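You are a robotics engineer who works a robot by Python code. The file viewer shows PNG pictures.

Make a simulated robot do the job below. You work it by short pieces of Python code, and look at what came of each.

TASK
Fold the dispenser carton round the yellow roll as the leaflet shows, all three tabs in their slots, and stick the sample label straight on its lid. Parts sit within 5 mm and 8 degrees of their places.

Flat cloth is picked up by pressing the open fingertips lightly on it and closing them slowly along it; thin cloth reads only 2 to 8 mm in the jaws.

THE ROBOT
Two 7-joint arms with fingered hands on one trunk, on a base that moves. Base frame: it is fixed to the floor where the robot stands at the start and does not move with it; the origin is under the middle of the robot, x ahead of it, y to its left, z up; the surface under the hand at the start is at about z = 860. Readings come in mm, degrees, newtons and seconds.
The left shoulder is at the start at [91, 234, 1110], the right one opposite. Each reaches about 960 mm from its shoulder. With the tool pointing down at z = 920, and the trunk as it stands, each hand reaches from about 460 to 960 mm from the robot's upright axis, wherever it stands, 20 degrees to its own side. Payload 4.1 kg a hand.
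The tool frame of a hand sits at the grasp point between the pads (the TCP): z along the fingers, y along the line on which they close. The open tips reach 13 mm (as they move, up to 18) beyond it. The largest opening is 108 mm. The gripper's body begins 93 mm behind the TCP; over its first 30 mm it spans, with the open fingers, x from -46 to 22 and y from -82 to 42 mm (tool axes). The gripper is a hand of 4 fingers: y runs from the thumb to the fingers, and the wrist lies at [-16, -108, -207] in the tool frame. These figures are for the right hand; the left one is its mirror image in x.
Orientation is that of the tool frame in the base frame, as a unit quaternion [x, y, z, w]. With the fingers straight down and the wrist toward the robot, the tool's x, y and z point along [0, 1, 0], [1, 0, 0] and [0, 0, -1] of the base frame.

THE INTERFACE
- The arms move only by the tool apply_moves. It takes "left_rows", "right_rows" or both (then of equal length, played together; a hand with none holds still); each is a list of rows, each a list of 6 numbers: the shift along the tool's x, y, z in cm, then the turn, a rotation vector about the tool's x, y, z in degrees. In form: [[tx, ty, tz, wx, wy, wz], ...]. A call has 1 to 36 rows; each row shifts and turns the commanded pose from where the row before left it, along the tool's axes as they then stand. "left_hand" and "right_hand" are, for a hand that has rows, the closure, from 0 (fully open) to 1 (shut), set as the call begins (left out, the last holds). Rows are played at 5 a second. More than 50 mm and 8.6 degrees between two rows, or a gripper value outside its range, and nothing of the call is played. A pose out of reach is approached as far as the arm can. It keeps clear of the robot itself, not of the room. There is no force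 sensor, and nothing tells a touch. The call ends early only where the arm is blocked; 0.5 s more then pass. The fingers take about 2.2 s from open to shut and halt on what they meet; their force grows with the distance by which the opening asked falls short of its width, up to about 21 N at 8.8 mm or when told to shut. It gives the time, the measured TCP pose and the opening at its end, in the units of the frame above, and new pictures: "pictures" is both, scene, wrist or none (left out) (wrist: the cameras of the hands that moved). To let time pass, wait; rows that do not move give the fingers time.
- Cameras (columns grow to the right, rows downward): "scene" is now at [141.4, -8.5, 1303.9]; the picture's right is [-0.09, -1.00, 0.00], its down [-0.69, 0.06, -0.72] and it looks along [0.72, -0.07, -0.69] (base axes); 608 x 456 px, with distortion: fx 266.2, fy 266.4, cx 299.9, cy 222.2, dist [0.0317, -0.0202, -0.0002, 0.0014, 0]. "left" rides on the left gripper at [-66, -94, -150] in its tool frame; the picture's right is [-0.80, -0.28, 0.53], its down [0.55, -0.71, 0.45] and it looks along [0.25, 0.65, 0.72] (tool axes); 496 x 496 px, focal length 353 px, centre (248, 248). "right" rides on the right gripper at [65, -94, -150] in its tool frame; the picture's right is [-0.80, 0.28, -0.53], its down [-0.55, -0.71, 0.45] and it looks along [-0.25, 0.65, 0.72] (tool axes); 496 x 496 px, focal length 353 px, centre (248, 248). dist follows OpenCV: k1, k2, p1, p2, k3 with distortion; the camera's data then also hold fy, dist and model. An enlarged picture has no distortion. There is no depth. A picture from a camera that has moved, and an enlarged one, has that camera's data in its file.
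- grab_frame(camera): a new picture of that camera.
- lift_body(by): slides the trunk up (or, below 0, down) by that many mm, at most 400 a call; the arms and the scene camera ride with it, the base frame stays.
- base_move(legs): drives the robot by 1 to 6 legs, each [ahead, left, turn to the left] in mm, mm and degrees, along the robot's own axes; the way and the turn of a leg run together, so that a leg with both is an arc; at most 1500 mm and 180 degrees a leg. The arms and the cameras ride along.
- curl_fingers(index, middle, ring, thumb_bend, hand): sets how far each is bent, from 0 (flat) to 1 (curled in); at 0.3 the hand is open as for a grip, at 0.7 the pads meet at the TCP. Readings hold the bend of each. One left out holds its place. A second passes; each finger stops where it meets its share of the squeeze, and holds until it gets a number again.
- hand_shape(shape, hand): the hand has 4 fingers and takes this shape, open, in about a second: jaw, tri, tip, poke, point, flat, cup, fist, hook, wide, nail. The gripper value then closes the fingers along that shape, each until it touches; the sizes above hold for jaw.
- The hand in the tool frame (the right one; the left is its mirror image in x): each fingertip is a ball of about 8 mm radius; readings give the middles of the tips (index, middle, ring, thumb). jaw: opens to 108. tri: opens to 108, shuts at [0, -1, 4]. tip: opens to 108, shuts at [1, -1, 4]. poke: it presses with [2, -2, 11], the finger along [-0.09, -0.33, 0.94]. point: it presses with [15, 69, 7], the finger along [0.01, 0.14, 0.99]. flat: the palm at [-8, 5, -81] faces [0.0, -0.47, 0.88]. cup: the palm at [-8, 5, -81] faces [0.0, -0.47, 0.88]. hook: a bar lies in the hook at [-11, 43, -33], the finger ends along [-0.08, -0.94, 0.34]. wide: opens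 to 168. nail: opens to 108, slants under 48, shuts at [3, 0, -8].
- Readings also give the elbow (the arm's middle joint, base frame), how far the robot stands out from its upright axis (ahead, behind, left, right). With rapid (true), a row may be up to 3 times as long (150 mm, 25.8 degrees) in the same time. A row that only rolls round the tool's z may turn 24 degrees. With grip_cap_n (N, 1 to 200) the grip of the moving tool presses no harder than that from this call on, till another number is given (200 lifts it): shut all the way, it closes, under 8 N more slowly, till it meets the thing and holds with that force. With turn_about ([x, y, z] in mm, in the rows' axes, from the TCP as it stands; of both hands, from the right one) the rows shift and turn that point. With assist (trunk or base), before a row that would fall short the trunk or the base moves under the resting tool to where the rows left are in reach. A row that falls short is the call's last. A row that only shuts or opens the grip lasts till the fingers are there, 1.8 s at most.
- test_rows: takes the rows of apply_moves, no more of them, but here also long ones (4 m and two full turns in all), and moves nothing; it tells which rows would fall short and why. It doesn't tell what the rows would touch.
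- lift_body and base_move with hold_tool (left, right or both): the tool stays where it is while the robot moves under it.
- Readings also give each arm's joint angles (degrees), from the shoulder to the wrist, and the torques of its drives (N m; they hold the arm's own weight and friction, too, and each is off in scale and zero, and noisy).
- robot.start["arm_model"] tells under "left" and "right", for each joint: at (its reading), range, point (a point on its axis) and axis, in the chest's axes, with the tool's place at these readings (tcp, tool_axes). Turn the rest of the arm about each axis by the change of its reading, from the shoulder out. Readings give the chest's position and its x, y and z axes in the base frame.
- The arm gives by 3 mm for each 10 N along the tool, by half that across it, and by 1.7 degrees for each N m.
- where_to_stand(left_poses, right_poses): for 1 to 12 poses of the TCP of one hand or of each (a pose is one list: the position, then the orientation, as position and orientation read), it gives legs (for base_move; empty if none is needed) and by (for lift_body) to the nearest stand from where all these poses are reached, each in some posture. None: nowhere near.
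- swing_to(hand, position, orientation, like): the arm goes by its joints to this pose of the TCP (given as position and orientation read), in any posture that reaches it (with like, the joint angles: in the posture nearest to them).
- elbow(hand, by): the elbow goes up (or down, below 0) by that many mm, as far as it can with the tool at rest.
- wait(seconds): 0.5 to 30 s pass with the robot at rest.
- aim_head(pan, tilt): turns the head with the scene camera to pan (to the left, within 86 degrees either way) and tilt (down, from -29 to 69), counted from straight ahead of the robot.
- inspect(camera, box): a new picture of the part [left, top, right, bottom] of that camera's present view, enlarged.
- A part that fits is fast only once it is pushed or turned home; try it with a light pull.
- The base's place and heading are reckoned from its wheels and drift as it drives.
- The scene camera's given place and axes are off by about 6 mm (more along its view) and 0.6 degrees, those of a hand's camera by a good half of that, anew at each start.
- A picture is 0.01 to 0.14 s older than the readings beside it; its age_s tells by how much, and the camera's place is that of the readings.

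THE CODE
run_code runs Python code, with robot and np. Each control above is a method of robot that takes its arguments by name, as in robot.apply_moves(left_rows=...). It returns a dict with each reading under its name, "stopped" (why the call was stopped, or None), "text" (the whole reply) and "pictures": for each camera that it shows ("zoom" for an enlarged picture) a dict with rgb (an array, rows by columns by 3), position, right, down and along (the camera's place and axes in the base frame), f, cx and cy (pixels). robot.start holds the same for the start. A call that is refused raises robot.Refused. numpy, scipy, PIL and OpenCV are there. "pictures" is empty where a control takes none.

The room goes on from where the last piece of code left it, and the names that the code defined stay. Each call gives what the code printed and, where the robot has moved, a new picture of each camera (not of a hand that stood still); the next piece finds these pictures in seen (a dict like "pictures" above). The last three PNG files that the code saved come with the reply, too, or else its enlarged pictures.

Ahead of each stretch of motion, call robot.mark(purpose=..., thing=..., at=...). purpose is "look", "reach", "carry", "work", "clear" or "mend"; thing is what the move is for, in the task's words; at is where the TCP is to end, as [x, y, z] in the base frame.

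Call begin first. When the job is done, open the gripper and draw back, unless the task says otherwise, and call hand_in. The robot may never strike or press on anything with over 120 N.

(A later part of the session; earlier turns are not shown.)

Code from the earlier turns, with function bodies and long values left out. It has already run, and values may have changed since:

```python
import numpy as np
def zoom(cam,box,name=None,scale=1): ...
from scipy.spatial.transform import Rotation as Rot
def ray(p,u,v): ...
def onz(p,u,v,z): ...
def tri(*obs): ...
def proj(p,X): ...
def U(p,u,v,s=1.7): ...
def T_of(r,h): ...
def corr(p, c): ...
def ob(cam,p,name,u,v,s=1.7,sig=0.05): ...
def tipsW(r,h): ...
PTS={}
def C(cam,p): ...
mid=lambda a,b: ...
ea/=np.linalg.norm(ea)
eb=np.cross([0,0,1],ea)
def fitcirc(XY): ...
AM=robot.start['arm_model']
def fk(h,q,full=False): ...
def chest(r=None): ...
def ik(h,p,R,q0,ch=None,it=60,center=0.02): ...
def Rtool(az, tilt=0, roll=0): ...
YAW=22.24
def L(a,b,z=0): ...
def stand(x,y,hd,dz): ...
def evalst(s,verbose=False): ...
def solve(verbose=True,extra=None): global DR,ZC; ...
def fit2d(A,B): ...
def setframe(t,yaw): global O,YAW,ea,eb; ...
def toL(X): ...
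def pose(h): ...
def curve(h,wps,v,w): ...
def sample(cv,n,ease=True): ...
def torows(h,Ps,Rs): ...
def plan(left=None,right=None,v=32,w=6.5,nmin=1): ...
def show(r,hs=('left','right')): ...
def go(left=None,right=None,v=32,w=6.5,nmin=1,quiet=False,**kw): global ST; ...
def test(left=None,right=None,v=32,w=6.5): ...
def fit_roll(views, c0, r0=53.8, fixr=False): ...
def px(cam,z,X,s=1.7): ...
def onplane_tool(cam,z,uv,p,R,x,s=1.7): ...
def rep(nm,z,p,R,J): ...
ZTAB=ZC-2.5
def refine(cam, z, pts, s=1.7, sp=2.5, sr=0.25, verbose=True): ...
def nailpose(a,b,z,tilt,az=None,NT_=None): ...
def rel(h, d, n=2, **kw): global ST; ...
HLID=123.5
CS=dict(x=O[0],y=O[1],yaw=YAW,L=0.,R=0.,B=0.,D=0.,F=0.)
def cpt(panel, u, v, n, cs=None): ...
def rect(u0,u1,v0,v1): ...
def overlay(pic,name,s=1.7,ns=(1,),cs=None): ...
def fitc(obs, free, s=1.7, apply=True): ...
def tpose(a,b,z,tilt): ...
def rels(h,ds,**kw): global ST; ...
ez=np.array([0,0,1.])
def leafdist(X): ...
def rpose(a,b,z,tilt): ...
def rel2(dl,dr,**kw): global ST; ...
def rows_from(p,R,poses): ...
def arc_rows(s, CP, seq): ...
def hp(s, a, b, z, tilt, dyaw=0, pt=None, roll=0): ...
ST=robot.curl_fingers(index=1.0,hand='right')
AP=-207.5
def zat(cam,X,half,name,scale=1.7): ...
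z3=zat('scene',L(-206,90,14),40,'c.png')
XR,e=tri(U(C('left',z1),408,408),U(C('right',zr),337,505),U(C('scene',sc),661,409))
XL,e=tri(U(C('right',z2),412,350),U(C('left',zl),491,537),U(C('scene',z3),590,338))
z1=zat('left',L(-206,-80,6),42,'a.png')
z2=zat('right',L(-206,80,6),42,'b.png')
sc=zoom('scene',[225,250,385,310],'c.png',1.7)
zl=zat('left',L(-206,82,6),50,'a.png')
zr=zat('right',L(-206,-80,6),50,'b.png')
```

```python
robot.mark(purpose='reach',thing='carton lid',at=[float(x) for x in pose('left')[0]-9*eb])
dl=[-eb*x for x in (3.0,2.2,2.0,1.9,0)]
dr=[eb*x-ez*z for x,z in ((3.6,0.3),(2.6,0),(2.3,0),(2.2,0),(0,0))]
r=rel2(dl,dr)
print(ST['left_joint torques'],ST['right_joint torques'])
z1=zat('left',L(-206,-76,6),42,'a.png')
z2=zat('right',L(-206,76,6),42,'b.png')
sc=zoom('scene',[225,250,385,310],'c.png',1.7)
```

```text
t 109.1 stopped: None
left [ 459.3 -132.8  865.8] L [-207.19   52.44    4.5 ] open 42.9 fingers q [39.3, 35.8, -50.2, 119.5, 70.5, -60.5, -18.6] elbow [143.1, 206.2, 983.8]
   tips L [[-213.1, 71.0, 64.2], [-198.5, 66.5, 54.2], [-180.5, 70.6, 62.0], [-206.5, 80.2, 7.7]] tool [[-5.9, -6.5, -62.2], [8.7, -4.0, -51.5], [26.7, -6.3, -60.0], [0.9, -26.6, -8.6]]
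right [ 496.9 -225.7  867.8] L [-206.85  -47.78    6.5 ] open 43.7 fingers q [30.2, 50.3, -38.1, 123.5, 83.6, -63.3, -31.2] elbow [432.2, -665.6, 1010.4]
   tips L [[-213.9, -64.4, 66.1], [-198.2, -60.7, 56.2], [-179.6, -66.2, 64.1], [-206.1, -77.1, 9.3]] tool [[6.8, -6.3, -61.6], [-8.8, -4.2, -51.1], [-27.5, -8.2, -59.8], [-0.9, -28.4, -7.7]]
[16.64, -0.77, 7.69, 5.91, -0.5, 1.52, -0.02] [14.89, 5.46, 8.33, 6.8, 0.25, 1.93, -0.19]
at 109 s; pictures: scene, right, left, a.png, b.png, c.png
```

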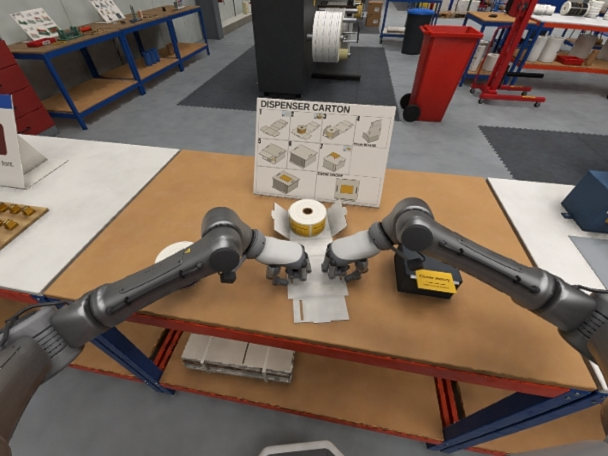

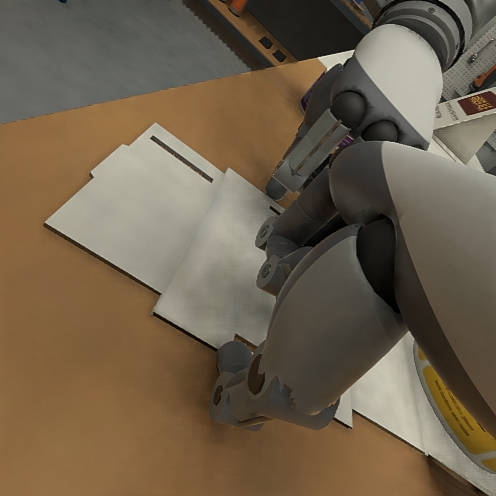

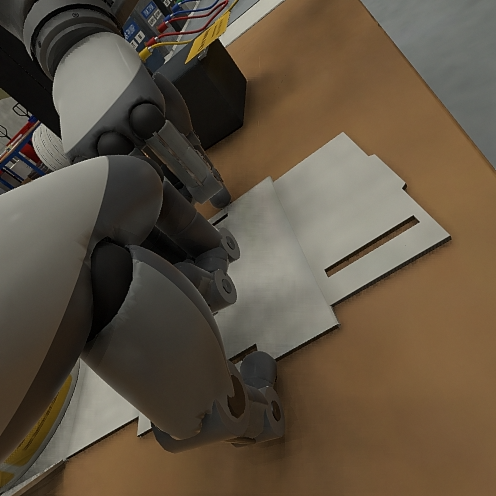

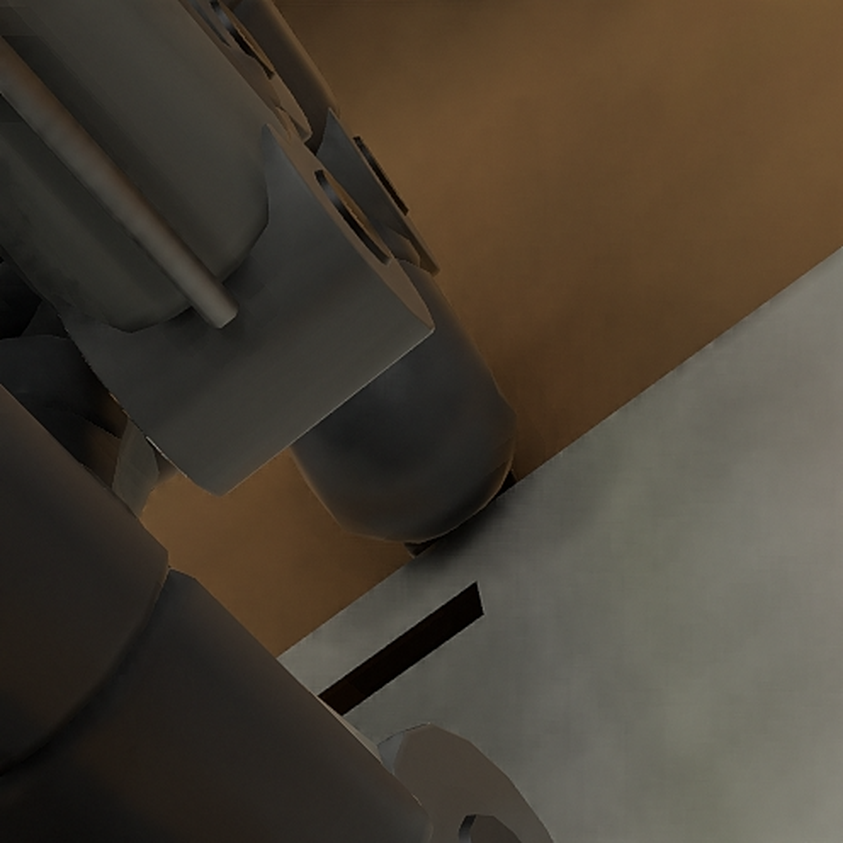

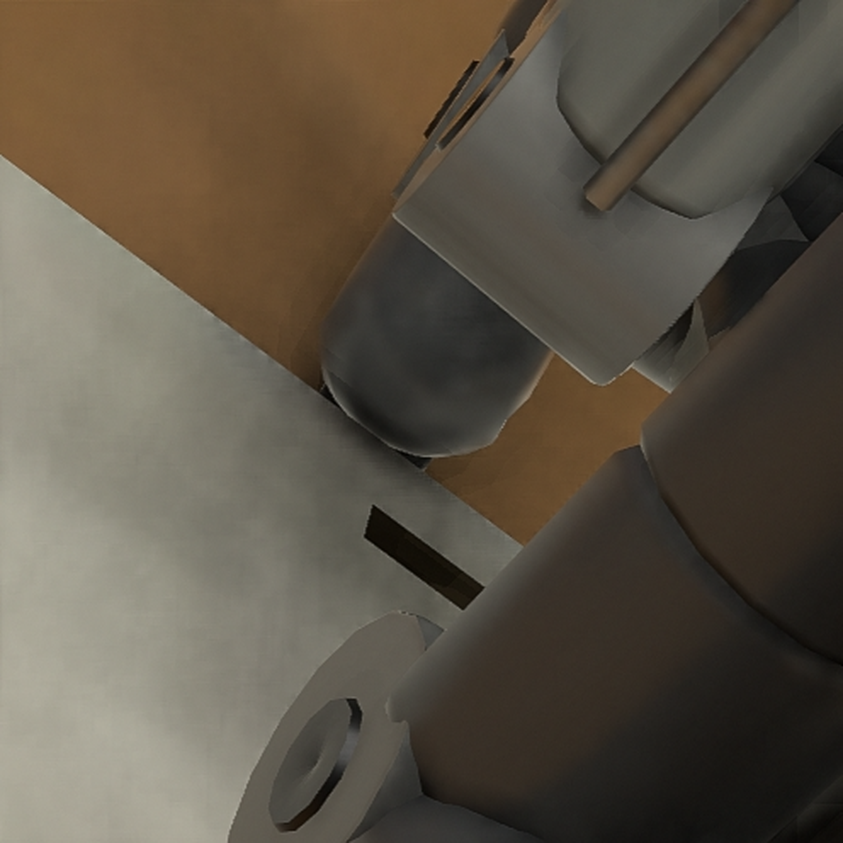

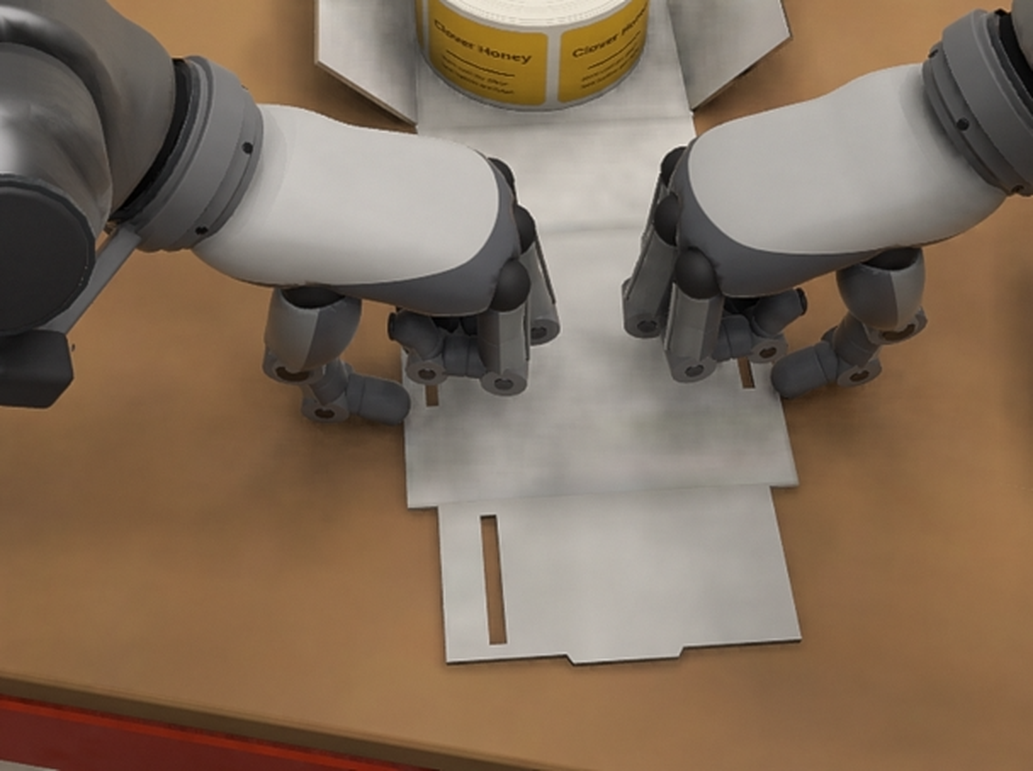

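```python
CPP={1:np.array([0.5,-17.9,0.]),-1:np.array([-0.8,-22.1,-0.4])}
DP=84.3
def pinch_pose(s,B,D,tilt,ov=0,roll=0,da=0):
    cs=dict(CS,B=B,D=D)
    X=cpt('D',DP,s*(71.9-ov),0,cs)+da*ea
    R=Rtool(YAW-90*s,tilt)
    if roll: R=Rot.from_rotvec(np.radians(roll)*eb).as_matrix()@R
    return (X-R@CPP[s],R)
def pinch_rows(seq):
    # seq rows: B,D,dtilt,ov,roll
    out={}
    for h,s,t0 in (('left',1,12),('right',-1,10)):
        ps=[pinch_pose(s,B,D,(t0+dt if dt<20 else 11+dt),ov,ro) for B,D,dt,ov,ro in seq]
        out[h+'_rows']=rows_from(*ps[0],ps[1:])
    return out
seq1=[(0,0,0,0,0),(1,0.6,0,0.3,0),(3,1.7,0,0.6,0),(6,3.3,0,0.8,0),(10,5.5,1,0.8,0),(14.5,8,2,0.8,0),(19,10.5,3.5,0.8,0),(22.5,12.3,5,0.8,0),(24,13,6,0.8,0)]
rw=pinch_rows(seq1)
print(robot.test_rows(**rw)['text'])
robot.mark(purpose='work',thing='carton back and lid',at=[float(x) for x in pinch_pose(1,24,13,18)[0]])
ST=robot.apply_moves(**rw);show(ST)
print(ST['left_joint torques'],ST['right_joint torques'])
PP=cpt('D',DP,0,0,dict(CS,B=24,D=13))
z1=zat('left',PP-76*eb,60,'a.png')
z2=zat('right',PP+76*eb,60,'b.png')
sc=zoom('scene',[225,190,385,330],'c.png',1.7)
```

```text
every row is in reach
left fingertips at the last pose, as now bent (base frame): [[467.0, -107.0, 999.0], [483.0, -106.0, 989.0], [498.0, -95.0, 996.0], [472.0, -101.0, 942.0]]
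right fingertips at the last pose, as now bent (base frame): [[519.0, -236.0, 1001.0], [531.0, -226.0, 991.0], [550.0, -225.0, 998.0], [527.0, -239.0, 943.0]]
t 111.3 stopped: None
left [ 480.8 -128.3  942.4] L [-185.56   48.62   81.1 ] open 42.7 fingers q [43.3, 37.6, -43.4, 120.5, 80.1, -60.0, -19.0] elbow [158.1, 218.0, 1009.3]
   tips L [[-191.3, 73.8, 138.4], [-176.7, 68.1, 128.9], [-158.7, 72.9, 136.2], [-184.1, 76.5, 81.4]] tool [[-5.9, -6.5, -62.2], [8.7, -4.0, -51.5], [26.7, -6.3, -60.0], [1.4, -26.5, -8.8]]
right [ 514.5 -212.9  942.2] L [-185.75  -42.45   80.9 ] open 42.5 fingers q [34.2, 52.0, -30.9, 123.3, 94.6, -63.8, -31.5] elbow [451.2, -664.3, 1036.7]
   tips L [[-192.8, -65.7, 138.3], [-177.1, -60.8, 128.8], [-158.5, -67.1, 136.1], [-184.6, -70.3, 81.2]] tool [[6.8, -6.3, -61.6], [-8.8, -4.2, -51.1], [-27.5, -8.2, -59.8], [-1.2, -26.6, -8.1]]
[18.54, 2.44, 9.91, 5.2, -0.56, 0.98, 0.07] [15.66, 9.74, 9.82, 4.58, -0.28, 0.93, -0.11]
at 111 s; pictures: scene, right, left, a.png, b.png, c.png
```

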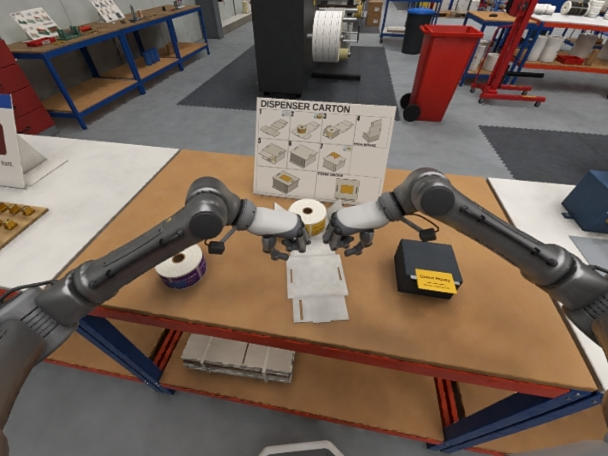

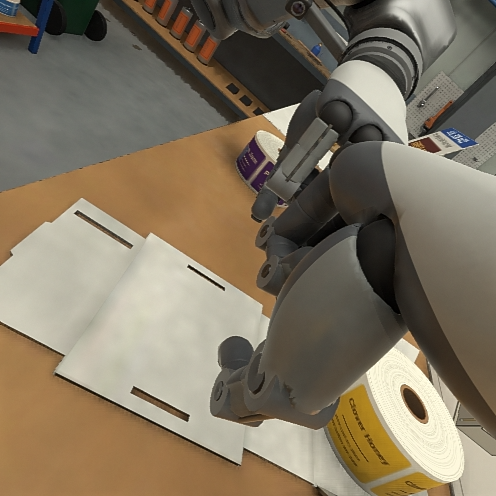

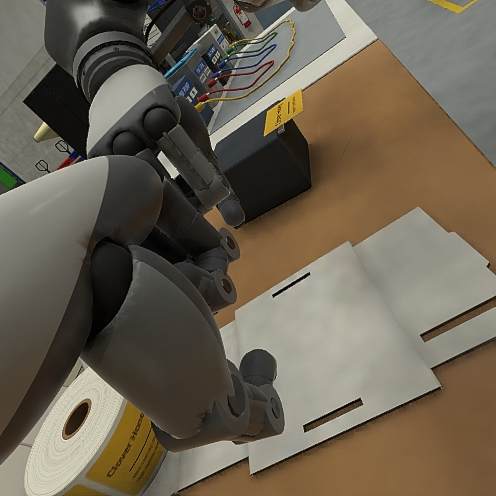

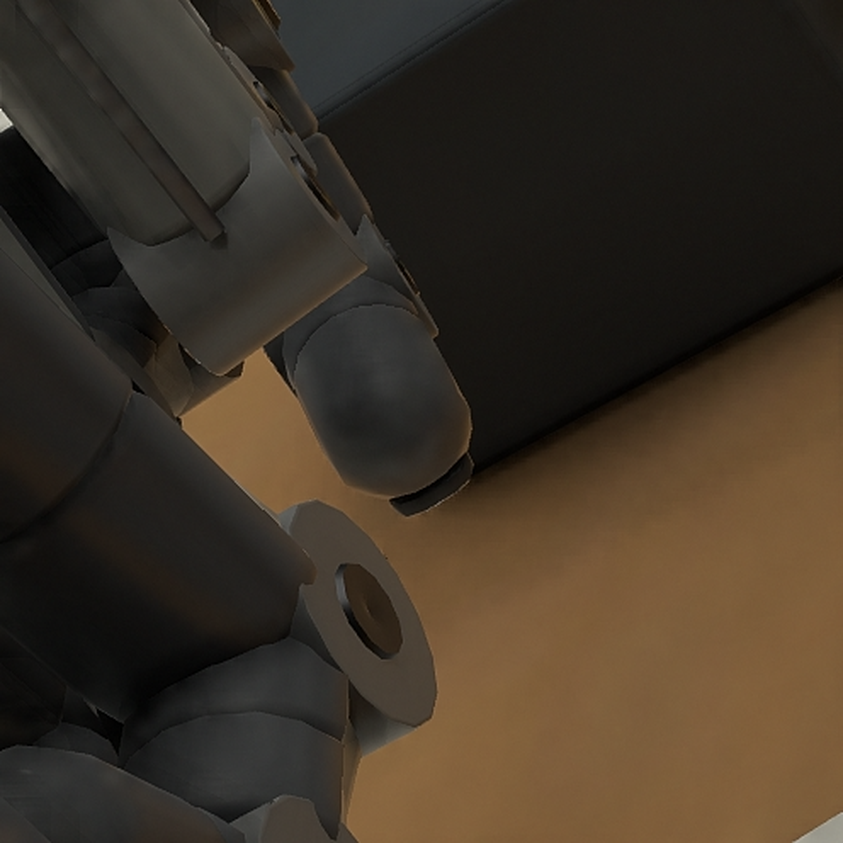

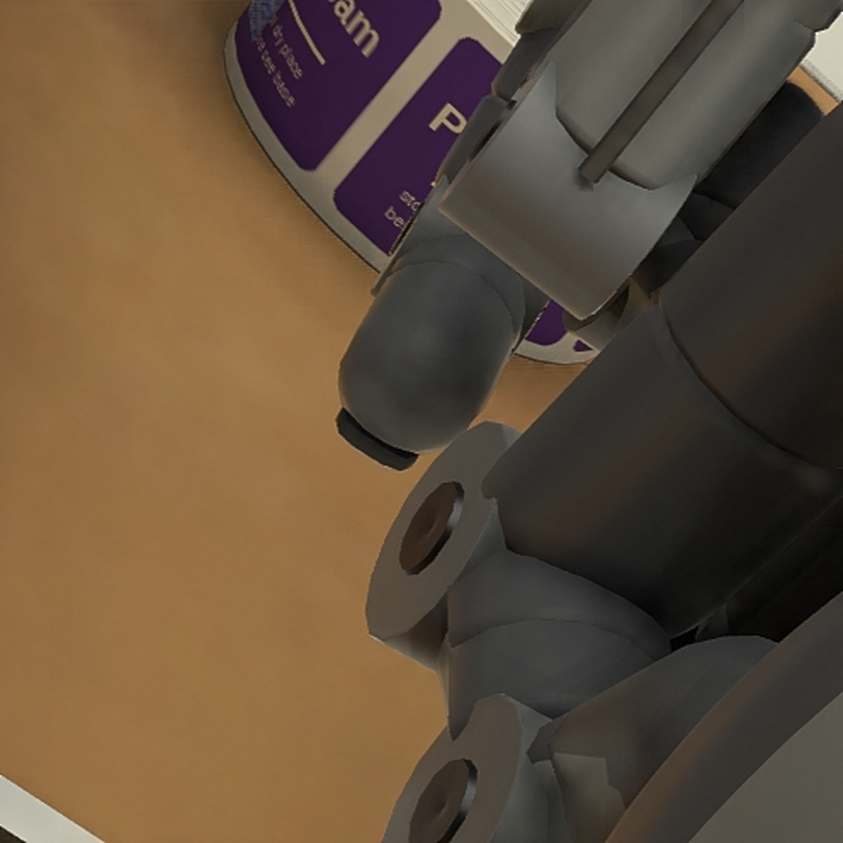

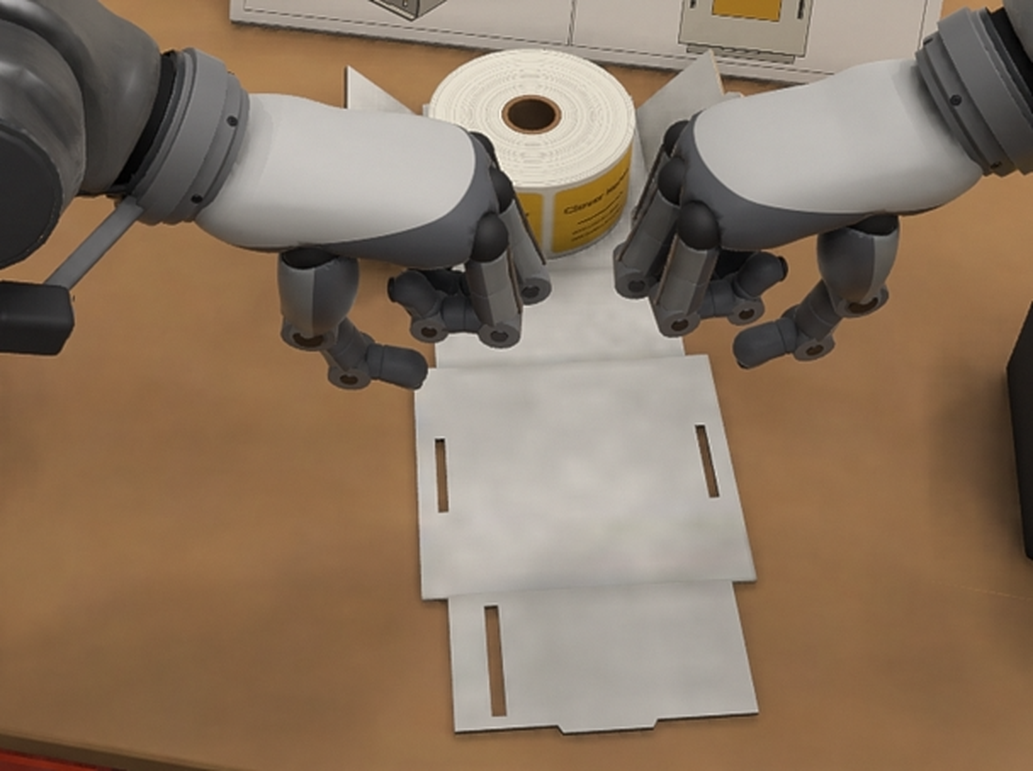

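```python
scs=sc
se=zoom('scene',[215,280,395,400],'a.png',1.7)
zl=zoom('left',[150,100,496,496],'b.png',1.7)
zr=zoom('right',[0,100,346,496],'c.png',1.7)
for j in robot.start['arm_model']['left'].get('joints',[]) if isinstance(robot.start['arm_model']['left'],dict) else []: print(j)
```

```text
at 111 s; pictures: a.png, b.png, c.png
```

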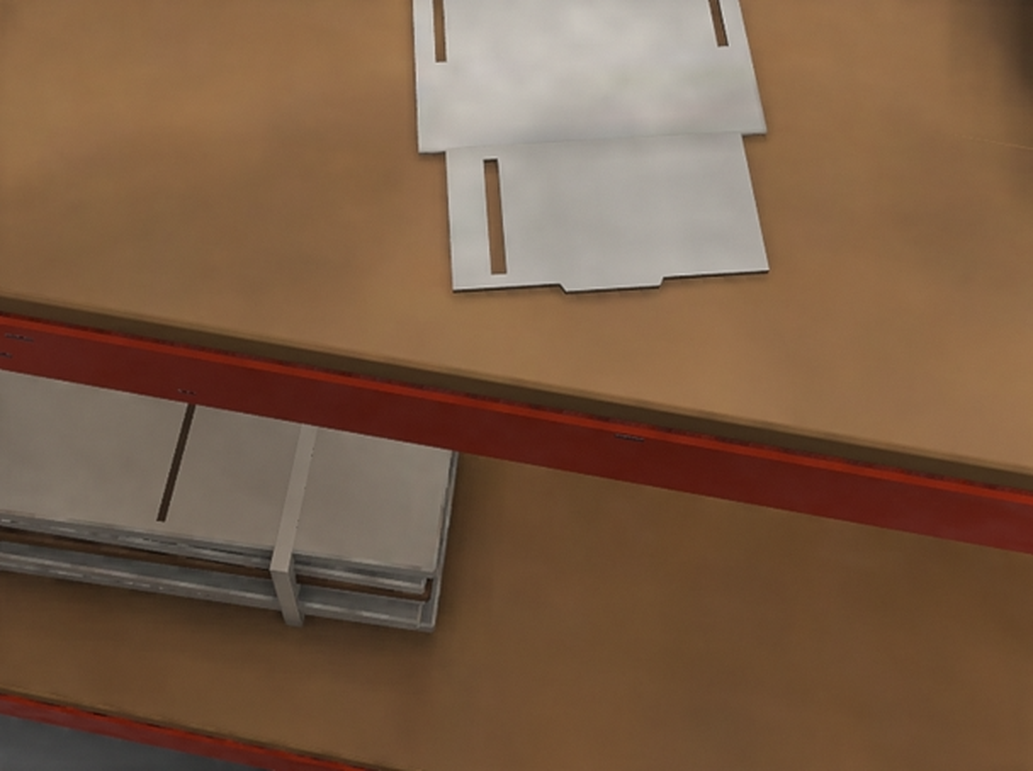

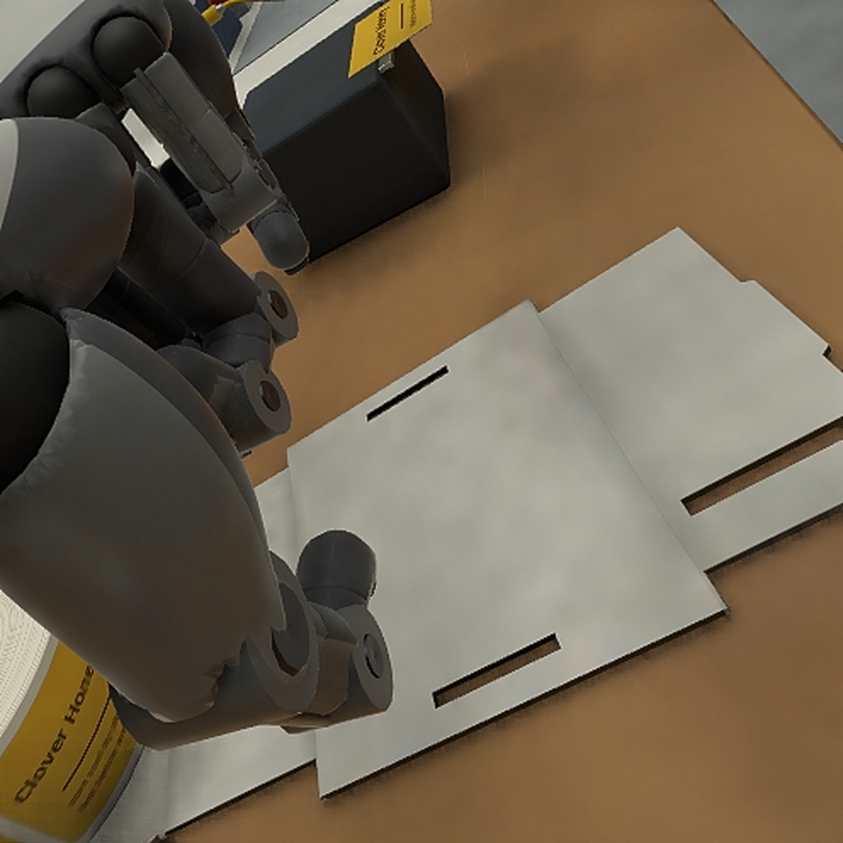

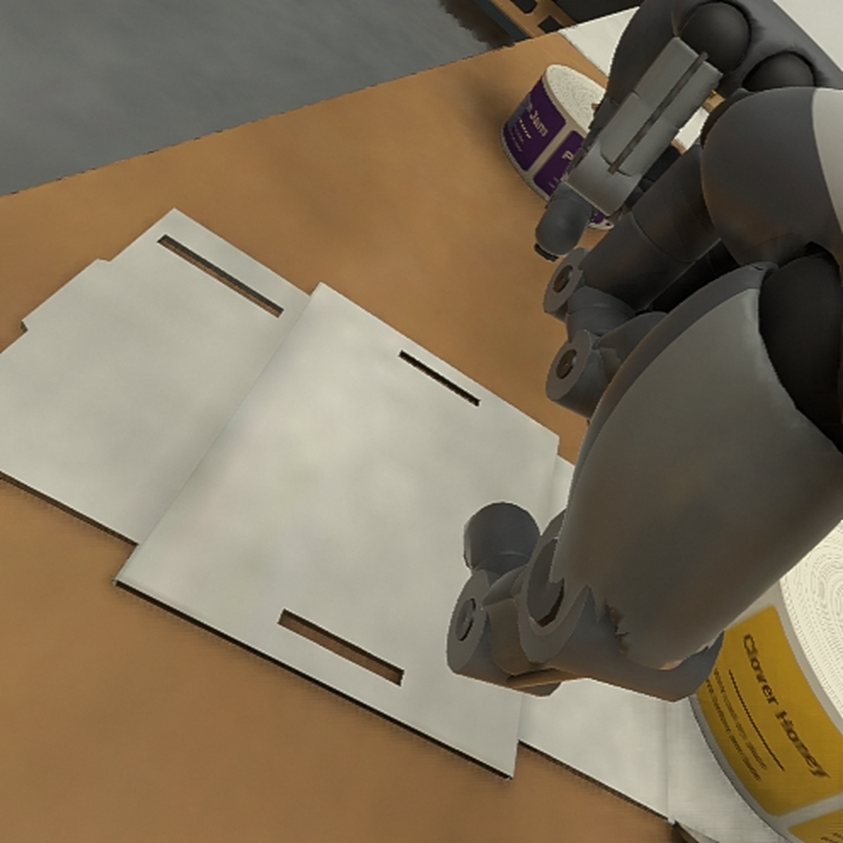

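```python
cs_,cl,cr,ce=C('scene',scs),C('left',zl),C('right',zr),C('scene',se)
P_={'lid FL':[(ce,418,152),(cl,727,608),(cr,321,282)],'lid FR':[(ce,767,132),(cl,530,299),(cr,114,578)],
'lid HL':[(cs_,414,369),(cl,321,796),(cr,559,436)],'lid HR':[(cs_,707,355),(cl,287,449),(cr,513,775)],
'flap L':[(ce,452,289),(cr,175,208)],'flap R':[(ce,769,268),(cl,679,227)],
'slotL far out':[(ce,435,62),(cl,560,650),(cr,401,351)]}
for k,v in P_.items():
    X,e=tri(*[U(*o) for o in v]);print(k,np.round(toL(X),1),np.round(e,1))
for uv in [(0,297),(500,379),(1033,468)]:
    print('edge',np.round(toL(onz(*U(ce,*uv),ZTAB)),1))
for uv in [(0,195),(280,115),(556,31)]:
    print('edge r',np.round(toL(onz(*U(cr,*uv),ZTAB)),1))
for uv in [(712,0),(843,148)]:
    print('edge l',np.round(toL(onz(*U(cl,*uv),ZTAB)),1))
print(AM['left']['range'],AM['right']['range'])
```

```text
lid FL [-245.    73.2    2.7] [0.8 1.  0.9]
lid FR [-246.6  -70.     3.1] [0.3 0.7 1. ]
lid HL [-122.9   72.1    4.2] [0.9 0.7 1.3]
lid HR [-124.2  -70.5    4.3] [0.6 0.7 1.2]
flap L [-304.2   63.2    2.4] [0.6 0.6]
flap R [-304.5  -58.5    3.4] [0. 0.]
slotL far out [-203.1   64.2    2.7] [0.8 1.2 1.3]
edge [-293.2  235.2    0. ]
edge [-337.8   47.8    0. ]
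edge [-382.4 -137.1    0. ]
edge r [-343.3   24.1    0. ]
edge r [-306.1  168.6    0. ]
edge r [-189.  648.    0.]
edge l [-397.9 -197.2    0. ]
edge l [-360.9  -51.9    0. ]
[[-66.0, 170.0], [-23.0, 147.0], [-147.0, 147.0], [2.0, 144.0], [-164.0, 164.0], [-115.0, 115.0], [-172.0, 172.0]] [[-66.0, 170.0], [-23.0, 147.0], [-147.0, 147.0], [2.0, 144.0], [-164.0, 164.0], [-115.0, 115.0], [-172.0, 172.0]]
at 111 s; pictures: none, as the robot has not moved
```

```python
fitc([(ce,('D',HLID,71.9,1),(418,152)),(cl,('D',HLID,71.9,1),(727,608)),(cr,('D',HLID,71.9,1),(321,282)),
(ce,('D',HLID,-71.9,1),(767,132)),(cl,('D',HLID,-71.9,1),(530,299)),(cr,('D',HLID,-71.9,1),(114,578)),
(cs_,('D',1,71.9,1),(414,369)),(cl,('D',1,71.9,1),(321,796)),(cr,('D',1,71.9,1),(559,436)),
(cs_,('D',1,-71.9,1),(707,355)),(cl,('D',1,-71.9,1),(287,449)),(cr,('D',1,-71.9,1),(513,775))],['x','y','yaw','B','D'])
TC=np.array([0.5,-23.,-9.]);TCR=np.array([-0.8,-27.2,-9.4])
for a in (-236,-290,-350,-385):
  for h,s in (('left',1),('right',-1)):
    for tl_,dy in ((11,0),(30,0),(11,15*s),(11,30*s)):
        p,R=hp(s,a,s*75,5,tl_,dyaw=dy)
        q,e1,e2,pts=ik(h,p,R,ST[h+'_joint angles'])
        print(a,h,tl_,dy,np.round(q),round(e1,1),round(e2,1),'elbow L',np.round(toL(pts[3])))
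print(test(left=[hp(1,-236,81,8,12),hp(1,-350,75,8,12)],right=[hp(-1,-236,-81,8,10),hp(-1,-350,-75,8,10)]))
```

```text
{'x': 671.23, 'y': -105.0, 'yaw': 21.33, 'B': 1.54, 'D': -2.04} res mm [0.5 1.8 1.1 0.6 0.7 1.2 0.7 1.1 1.5 1.3 0.7 1.7]
-236 left 11 0 [ 40.  39. -55. 124.  68. -57. -15.] 0.0 0.0 elbow L [-382.  496.  134.]
-236 left 30 0 [ 28.  38. -43. 121.  84. -49. -36.] 0.0 0.0 elbow L [-443.  506.   89.]
-236 left 11 15 [ 35.  38. -56. 127.  49. -58.   4.] 0.0 0.0 elbow L [-404.  494.  110.]
-236 left 11 30 [ 31.  35. -57. 129.  31. -62.  21.] 0.0 0.0 elbow L [-424.  483.   86.]
-236 right 11 0 [ 28.  54. -41. 128.  82. -58. -29.] 0.0 0.0 elbow L [-440. -456.  158.]
-236 right 30 0 [ 16.  48. -24. 122. 100. -58. -50.] 0.0 0.0 elbow L [-499. -443.  103.]
-236 right 11 -15 [ 23.  53. -41. 132.  64. -54. -10.] 0.0 0.0 elbow L [-465. -458.  141.]
-236 right 11 -30 [ 19.  51. -43. 135.  44. -55.  10.] 0.0 0.0 elbow L [-485. -452.  121.]
-290 left 11 0 [ 36.  40. -57. 132.  60. -58.  -8.] 0.0 0.0 elbow L [-406.  507.  120.]
-290 left 30 0 [ 23.  40. -45. 130.  76. -47. -30.] 0.0 0.0 elbow L [-475.  522.   81.]
-290 left 11 15 [ 31.  39. -59. 135.  41. -60.  10.] 0.0 0.0 elbow L [-429.  504.   97.]
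-290 left 11 30 [ 27.  36. -61. 137.  24. -66.  25.] 0.0 0.0 elbow L [-449.  490.   73.]
-290 right 11 0 [ 22.  56. -41. 137.  76. -57. -24.] 0.0 0.0 elbow L [-475. -470.  151.]
-290 right 30 0 [  9.  51. -25. 131.  98. -54. -48.] 0.0 0.0 elbow L [-538. -464.  110.]
-290 right 11 -15 [ 18.  55. -42. 141.  57. -54.  -5.] 0.0 0.0 elbow L [-499. -472.  137.]
-290 right 11 -30 [ 14.  54. -46. 143.  36. -55.  15.] 0.0 0.0 elbow L [-517. -467.  123.]
-350 left 11 0 [ 31.  41. -62. 141.  50. -60.  -2.] 0.0 0.0 elbow L [-432.  515.  105.]
-350 left 30 0 [ 17.  42. -49. 139.  66. -46. -24.] 0.0 0.0 elbow L [-514.  534.   72.]
-350 left 11 15 [ 28.  40. -65. 143.  31. -62.  16.] 0.0 0.0 elbow L [-453.  512.   87.]
-350 left 11 30 [ 23.  36. -67. 144.  14. -70.  29.] 0.0 0.0 elbow L [-478.  493.   59.]
-350 right 11 0 [ 15.  57. -41. 144.  68. -58. -20.] 15.2 1.9 elbow L [-517. -481.  142.]
-350 right 30 0 [  2.  55. -26. 140.  93. -50. -46.] 0.0 0.0 elbow L [-583. -481.  120.]
-350 right 11 -15 [ 12.  58. -46. 144.  47. -53.   0.] 40.1 4.7 elbow L [-537. -488.  142.]
-350 right 11 -30 [ 10.  59. -53. 144.  24. -53.  22.] 52.1 6.0 elbow L [-546. -489.  140.]
-385 left 11 0 [ 29.  41. -66. 144.  44. -60.   2.] 8.2 1.0 elbow L [-444.  519.   99.]
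-385 left 30 0 [ 14.  44. -53. 143.  59. -44. -21.] 0.0 0.0 elbow L [-533.  543.   72.]
-385 left 11 15 [ 26.  40. -70. 144.  24. -64.  19.] 21.1 2.6 elbow L [-466.  515.   81.]
-385 left 11 30 [ 19.  35. -70. 144.   9. -73.  29.] 24.1 3.0 elbow L [-503.  490.   45.]
-385 right 11 0 [ 10.  58. -41. 144.  63. -58. -18.] 55.0 6.9 elbow L [-545. -488.  138.]
-385 right 30 0 [ -3.  56. -26. 144.  90. -48. -45.] 6.9 0.8 elbow L [-611. -489.  125.]
-385 right 11 -15 [  9.  62. -51. 144.  39. -50.   4.] 79.7 9.2 elbow L [-555. -503.  158.]
-385 right 11 -30 [  9.  63. -60. 144.  14. -51.  28.] 84.7 9.5 elbow L [-560. -504.  159.]
8 every row is in reach
left fingertips at the last pose, as now bent (base frame): [[315.0, -170.0, 923.0], [331.0, -168.0, 913.0], [346.0, -157.0, 921.0], [319.0, -159.0, 867.0]]
right fingertips at the last pose, as now bent (base frame): [[363.0, -293.0, 925.0], [376.0, -284.0, 915.0], [395.0, -283.0, 923.0], [374.0, -301.0, 870.0]]
None
at 111 s; pictures: scene
```

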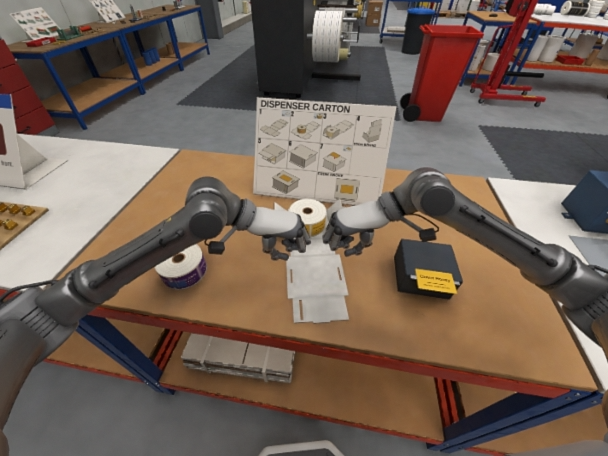

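```python
DR=130
RING=np.array([28,35,0.]);THL=np.array([3,-35,2.5]);THO=np.array([-7,-61,2.])
def chk(h,lst,q=None):
    q=ST[h+'_joint angles'] if q is None else q
    for nm,(p,R) in lst:
        q,e1,e2,pts=ik(h,p,R,q)
        cam=p+R@np.array([-66 if h=='left' else 65,-94,-150.])
        print(h,nm,np.round(q),round(e1,1),round(e2,1),'elb',np.round(toL(pts[3])),'wrist',np.round(toL(pts[5])),'cam',np.round(toL(cam)))
    return q
Z=np.zeros(3)
lst=[('press',hp(1,-183,0,10,0,pt=Z)),('dragged',hp(1,-183-DR,0,10,0,pt=Z)),('beside',hp(1,-232-DR,95,40,25,pt=RING)),('low',hp(1,-232-DR,90,-60,37,pt=RING)),('under',hp(1,-232-DR,52,-60,37,pt=RING)),
('p1',hp(1,-200-DR,52,60,37,pt=RING)),('p2',hp(1,-100-DR,52,150,37,pt=RING)),('p3',hp(1,0-DR,52,140,37,pt=RING)),('p4',hp(1,32-DR,52,93,37,pt=RING)),('p5',hp(1,32-DR,14,93,37,pt=RING)),('p6',hp(1,32-DR,14,72,37,pt=RING))]
chk('left',lst)
lst=[('wait',hp(-1,20-DR,-150,100,40,pt=THO)),('w0',hp(-1,20-DR,-115,42,45,pt=THO)),('w1',hp(-1,20-DR,-70,48,45,pt=THO)),
('f0',hp(-1,105-DR,-40,75,15,pt=[9,35,4],roll=15)),('f1',hp(-1,72-DR,-40,25,10,pt=[9,35,4],roll=15))]
chk('right',lst)
for k in PTS:
    if k.startswith('lab'): print(k,np.round(toL(PTS[k]),1))
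```

```text
left press [ 56.  31. -64. 111.  70. -61.  -8.] 0.0 0.0 elb [-301.  423.  189.] wrist [-167.  108.  217.] cam [-249.   94.  160.]
left dragged [ 52.  34. -73. 132.  52. -63.  13.] 0.0 0.0 elb [-323.  447.  170.] wrist [-297.  108.  217.] cam [-379.   94.  160.]
left beside [ 37.  69. -80. 144.  50. -19.  -5.] 38.6 4.0 elb [-471.  633.  246.] wrist [-358.  323.  153.] cam [-456.  275.  121.]
left low [  39.   61. -101.  126.   36.   12.   -4.] 0.0 0.0 elb [-450.  605.  205.] wrist [-374.  329.   19.] cam [-456.  283.  -18.]
left under [ 34.  56. -94. 125.  27.   6.   4.] 0.0 0.0 elb [-458.  587.  165.] wrist [-374.  291.   19.] cam [-456.  245.  -18.]
left p1 [ 44.  63. -91. 134.   9.   4.  34.] 0.0 0.0 elb [-429.  605.  232.] wrist [-342.  291.  139.] cam [-424.  245.  102.]
left p2 [ 62.  65. -90. 124.   2.  15.  61.] 0.0 0.0 elb [-376.  590.  314.] wrist [-242.  291.  229.] cam [-324.  245.  192.]
left p3 [ 64.  57. -87. 102.  -4.  29.  70.] 0.0 0.0 elb [-340.  552.  300.] wrist [-142.  291.  219.] cam [-224.  245.  182.]
left p4 [ 59.  50. -82.  90. -10.  35.  71.] 0.0 0.0 elb [-334.  529.  253.] wrist [-110.  291.  172.] cam [-192.  245.  135.]
left p5 [ 59.  46. -80.  89. -15.  33.  76.] 0.0 0.0 elb [-322.  505.  238.] wrist [-110.  253.  172.] cam [-192.  207.  135.]
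left p6 [ 56.  44. -78.  86. -19.  34.  77.] 0.0 0.0 elb [-328.  500.  217.] wrist [-110.  253.  151.] cam [-192.  207.  114.]
right wait [ 29.  42.  -5. 102. 116. -77. -53.] 0.0 0.0 elb [-415. -408.  123.] wrist [-101. -320.  230.] cam [-182. -273.  195.]
right w0 [ 26.  34.  -5.  98. 113. -77. -59.] 0.0 0.0 elb [-428. -368.   81.] wrist [-101. -296.  156.] cam [-182. -246.  126.]
right w1 [ 27.  31.  -8. 101. 109. -73. -56.] 0.0 0.0 elb [-418. -349.   75.] wrist [-101. -251.  162.] cam [-182. -201.  132.]
right f0 [ 57.  37. -34.  67. 109. -85. -51.] 0.0 0.0 elb [-287. -330.  224.] wrist [  42. -233.  230.] cam [ -49. -204.  201.]
right f1 [ 53.  40. -41.  75. 107. -80. -49.] 0.0 0.0 elb [-304. -349.  209.] wrist [  14. -218.  195.] cam [ -79. -194.  164.]
lab_fr [-247.5 -289.7   75.1]
lab_nl [-278.7 -204.1   74.9]
lab_nr [-296.  -278.    74.9]
lab_fl [-230.3 -215.3   75.8]
at 111 s; pictures: none, as the robot has not moved
```

```python
def lstL(o,dy=0): return [('press',hp(1,-183+o,0,10,0,pt=Z)),('dragged',hp(1,-183-DR+o,0,10,0,pt=Z)),('beside',hp(1,-232-DR+o,95,40,25,pt=RING,dyaw=dy)),('low',hp(1,-232-DR+o,90,-60,37,pt=RING,dyaw=dy)),('under',hp(1,-232-DR+o,52,-60,37,pt=RING,dyaw=dy)),
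('p1',hp(1,-200-DR+o,52,60,37,pt=RING,dyaw=dy)),('p2',hp(1,-100-DR+o,52,150,37,pt=RING,dyaw=dy)),('p3',hp(1,0-DR+o,52,140,37,pt=RING,dyaw=dy)),('p4',hp(1,32-DR+o,52,93,37,pt=RING,dyaw=dy)),('p5',hp(1,32-DR+o,22,93,44,pt=RING,dyaw=dy)),('p6',hp(1,32-DR+o,22,72,44,pt=RING,dyaw=dy))]
for o in (70,110):
    print(o);chk('left',lstL(o))
    tt=[x[1] for x in lstL(o)]
    try: test(left=tt)
    except Exception as e: print(e)
```

```text
70
left press [ 60.  27. -61.  97.  78. -62. -20.] 0.0 0.0 elb [-285.  396.  203.] wrist [-97. 108. 217.] cam [-179.   94.  160.]
left dragged [ 55.  33. -69. 122.  62. -60.   2.] 0.0 0.0 elb [-309.  440.  188.] wrist [-227.  108.  217.] cam [-309.   94.  160.]
left beside [ 32.  62. -58. 139.  81. -32. -26.] 0.0 0.0 elb [-465.  614.  204.] wrist [-304.  312.  167.] cam [-386.  275.  121.]
left low [ 12.  47. -43. 120. 104. -41. -67.] 0.0 0.0 elb [-547.  563.   86.] wrist [-304.  329.   19.] cam [-386.  283.  -18.]
left under [ 11.  40. -43. 121.  94. -43. -60.] 0.0 0.0 elb [-548.  530.   57.] wrist [-304.  291.   19.] cam [-386.  245.  -18.]
left p1 [ 18.  43. -36. 131.  91. -47. -40.] 0.0 0.0 elb [-502.  541.   83.] wrist [-272.  291.  139.] cam [-354.  245.  102.]
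left p2 [ 33.  38. -27. 120.  99. -57. -36.] 0.0 0.0 elb [-412.  509.  115.] wrist [-172.  291.  229.] cam [-254.  245.  192.]
left p3 [ 41.  30. -23.  98. 102. -66. -47.] 0.0 0.0 elb [-360.  452.  124.] wrist [-72. 291. 219.] cam [-154.  245.  182.]
left p4 [ 42.  25. -22.  86. 102. -69. -57.] 0.0 0.0 elb [-353.  422.  116.] wrist [-40. 291. 172.] cam [-122.  245.  135.]
left p5 [ 40.  19. -18.  83. 103. -69. -61.] 0.0 0.0 elb [-358.  390.   95.] wrist [-40. 269. 142.] cam [-122.  219.  111.]
left p6 [ 39.  18. -18.  80. 102. -70. -64.] 0.0 0.0 elb [-362.  384.   90.] wrist [-40. 269. 121.] cam [-122.  219.   90.]
33 every row is in reach
left fingertips at the last pose, as now bent (base frame): [[580.0, -39.0, 949.0], [597.0, -42.0, 942.0], [611.0, -28.0, 947.0], [595.0, -57.0, 897.0]]
110
left press [ 62.  24. -59.  87.  81. -63. -27.] 0.0 0.0 elb [-275.  374.  212.] wrist [-57. 108. 217.] cam [-139.   94.  160.]
left dragged [ 57.  33. -67. 115.  68. -59.  -4.] 0.0 0.0 elb [-301.  432.  197.] wrist [-187.  108.  217.] cam [-269.   94.  160.]
left beside [ 33.  59. -53. 133.  89. -37. -33.] 0.0 0.0 elb [-452.  599.  191.] wrist [-264.  312.  167.] cam [-346.  275.  121.]
left low [ 13.  41. -37. 114. 103. -49. -67.] 0.0 0.0 elb [-534.  536.   66.] wrist [-264.  329.   19.] cam [-346.  283.  -18.]
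left under [ 12.  35. -37. 115.  95. -50. -61.] 0.0 0.0 elb [-534.  502.   41.] wrist [-264.  291.   19.] cam [-346.  245.  -18.]
left p1 [ 20.  38. -31. 124.  93. -53. -43.] 0.0 0.0 elb [-484.  515.   71.] wrist [-232.  291.  139.] cam [-314.  245.  102.]
left p2 [ 36.  34. -24. 112. 100. -61. -40.] 0.0 0.0 elb [-392.  484.  113.] wrist [-132.  291.  229.] cam [-214.  245.  192.]
left p3 [ 45.  27. -21.  88. 103. -70. -52.] 0.0 0.0 elb [-337.  427.  137.] wrist [-32. 291. 219.] cam [-114.  245.  182.]
left p4 [ 47.  22. -20.  74. 102. -73. -62.] 0.0 0.0 elb [-325.  396.  137.] wrist [  0. 291. 172.] cam [-82. 245. 135.]
left p5 [ 46.  17. -16.  70. 103. -72. -67.] 0.0 0.0 elb [-329.  366.  121.] wrist [  0. 269. 142.] cam [-82. 219. 111.]
left p6 [ 45.  16. -16.  68. 103. -73. -70.] 0.0 0.0 elb [-331.  360.  116.] wrist [  0. 269. 121.] cam [-82. 219.  90.]
34 every row is in reach
left fingertips at the last pose, as now bent (base frame): [[617.0, -24.0, 949.0], [634.0, -27.0, 942.0], [648.0, -13.0, 947.0], [632.0, -43.0, 897.0]]
at 111 s; pictures: scene
```

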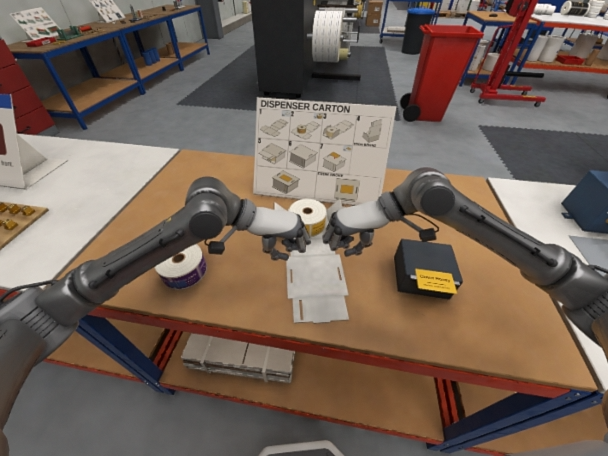

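```python
robot.mark(purpose='mend',thing='carton lid',at=[float(x) for x in hp(1,-178,0,45,0,pt=Z)[0]])
r=go(left=[hp(1,-184,45,78,14,pt=Z),hp(1,-180,15,58,4,pt=Z),hp(1,-178,0,42,0,pt=Z)],right=[hp(-1,-165,-125,95,22),hp(-1,-135,-165,104,28)],v=22)
ST=robot.curl_fingers(index=0.5,middle=0.5,ring=0.5,thumb_bend=0.5,hand='left');show(ST,['left']);print(ST['left_bend'])
zr=zat('right',L(-178,0,60),110,'a.png')
sc=zoom('scene',[225,190,385,330],'c.png',1.7)
```

```text
t 113.2 stopped: None
left [ 507.3 -169.7  903.5] L [-176.23   -0.66   42.2 ] open 42.7 fingers q [53.9, 28.3, -55.5, 112.6, 69.2, -70.1, -8.8] elbow [236.6, 170.6, 1032.8]
   tips L [[-182.5, 6.0, 104.3], [-167.8, 3.5, 93.7], [-149.9, 5.8, 102.3], [-174.8, 25.9, 50.9]] tool [[-5.9, -6.5, -62.2], [8.7, -4.0, -51.5], [26.7, -6.3, -60.0], [1.4, -26.5, -8.8]]
right [ 596.6 -279.8  969.1] L [-133.09 -135.69  107.8 ] open 42.5 fingers q [30.2, 54.9, -16.8, 106.4, 116.7, -70.5, -53.5] elbow [436.9, -693.8, 1042.6]
   tips L [[-140.2, -169.9, 159.4], [-124.5, -163.2, 151.1], [-105.8, -170.8, 157.0], [-131.9, -163.0, 102.6]] tool [[6.8, -6.3, -61.6], [-8.8, -4.2, -51.1], [-27.5, -8.2, -59.8], [-1.2, -26.6, -8.1]]
   err left [1.89 0.03 0.2 ] [-0.05 -0.36 -0.12] rows 7
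   err right [ 2.21  1.8  -0.67] [-0.14 -0.35 -0.03] rows 7
t 114.5 stopped: None
left [ 504.8 -170.2  902.9] L [-178.74   -0.21   41.6 ] open 43.3 fingers q [53.9, 28.2, -55.5, 112.6, 69.3, -70.1, -8.7] elbow [236.6, 170.6, 1032.8]
   tips L [[-185.6, 1.7, 82.7], [-169.1, -4.7, 69.0], [-149.6, -0.6, 77.6], [-174.6, 40.8, 41.6]] tool [[-6.7, -1.9, -41.1], [9.8, 4.5, -27.4], [29.3, 0.4, -35.9], [4.1, -41.0, 0.0]]
[0.87, 0.8, 0.82, 0.09]
at 114 s; pictures: scene, right, left, a.png, c.png
```

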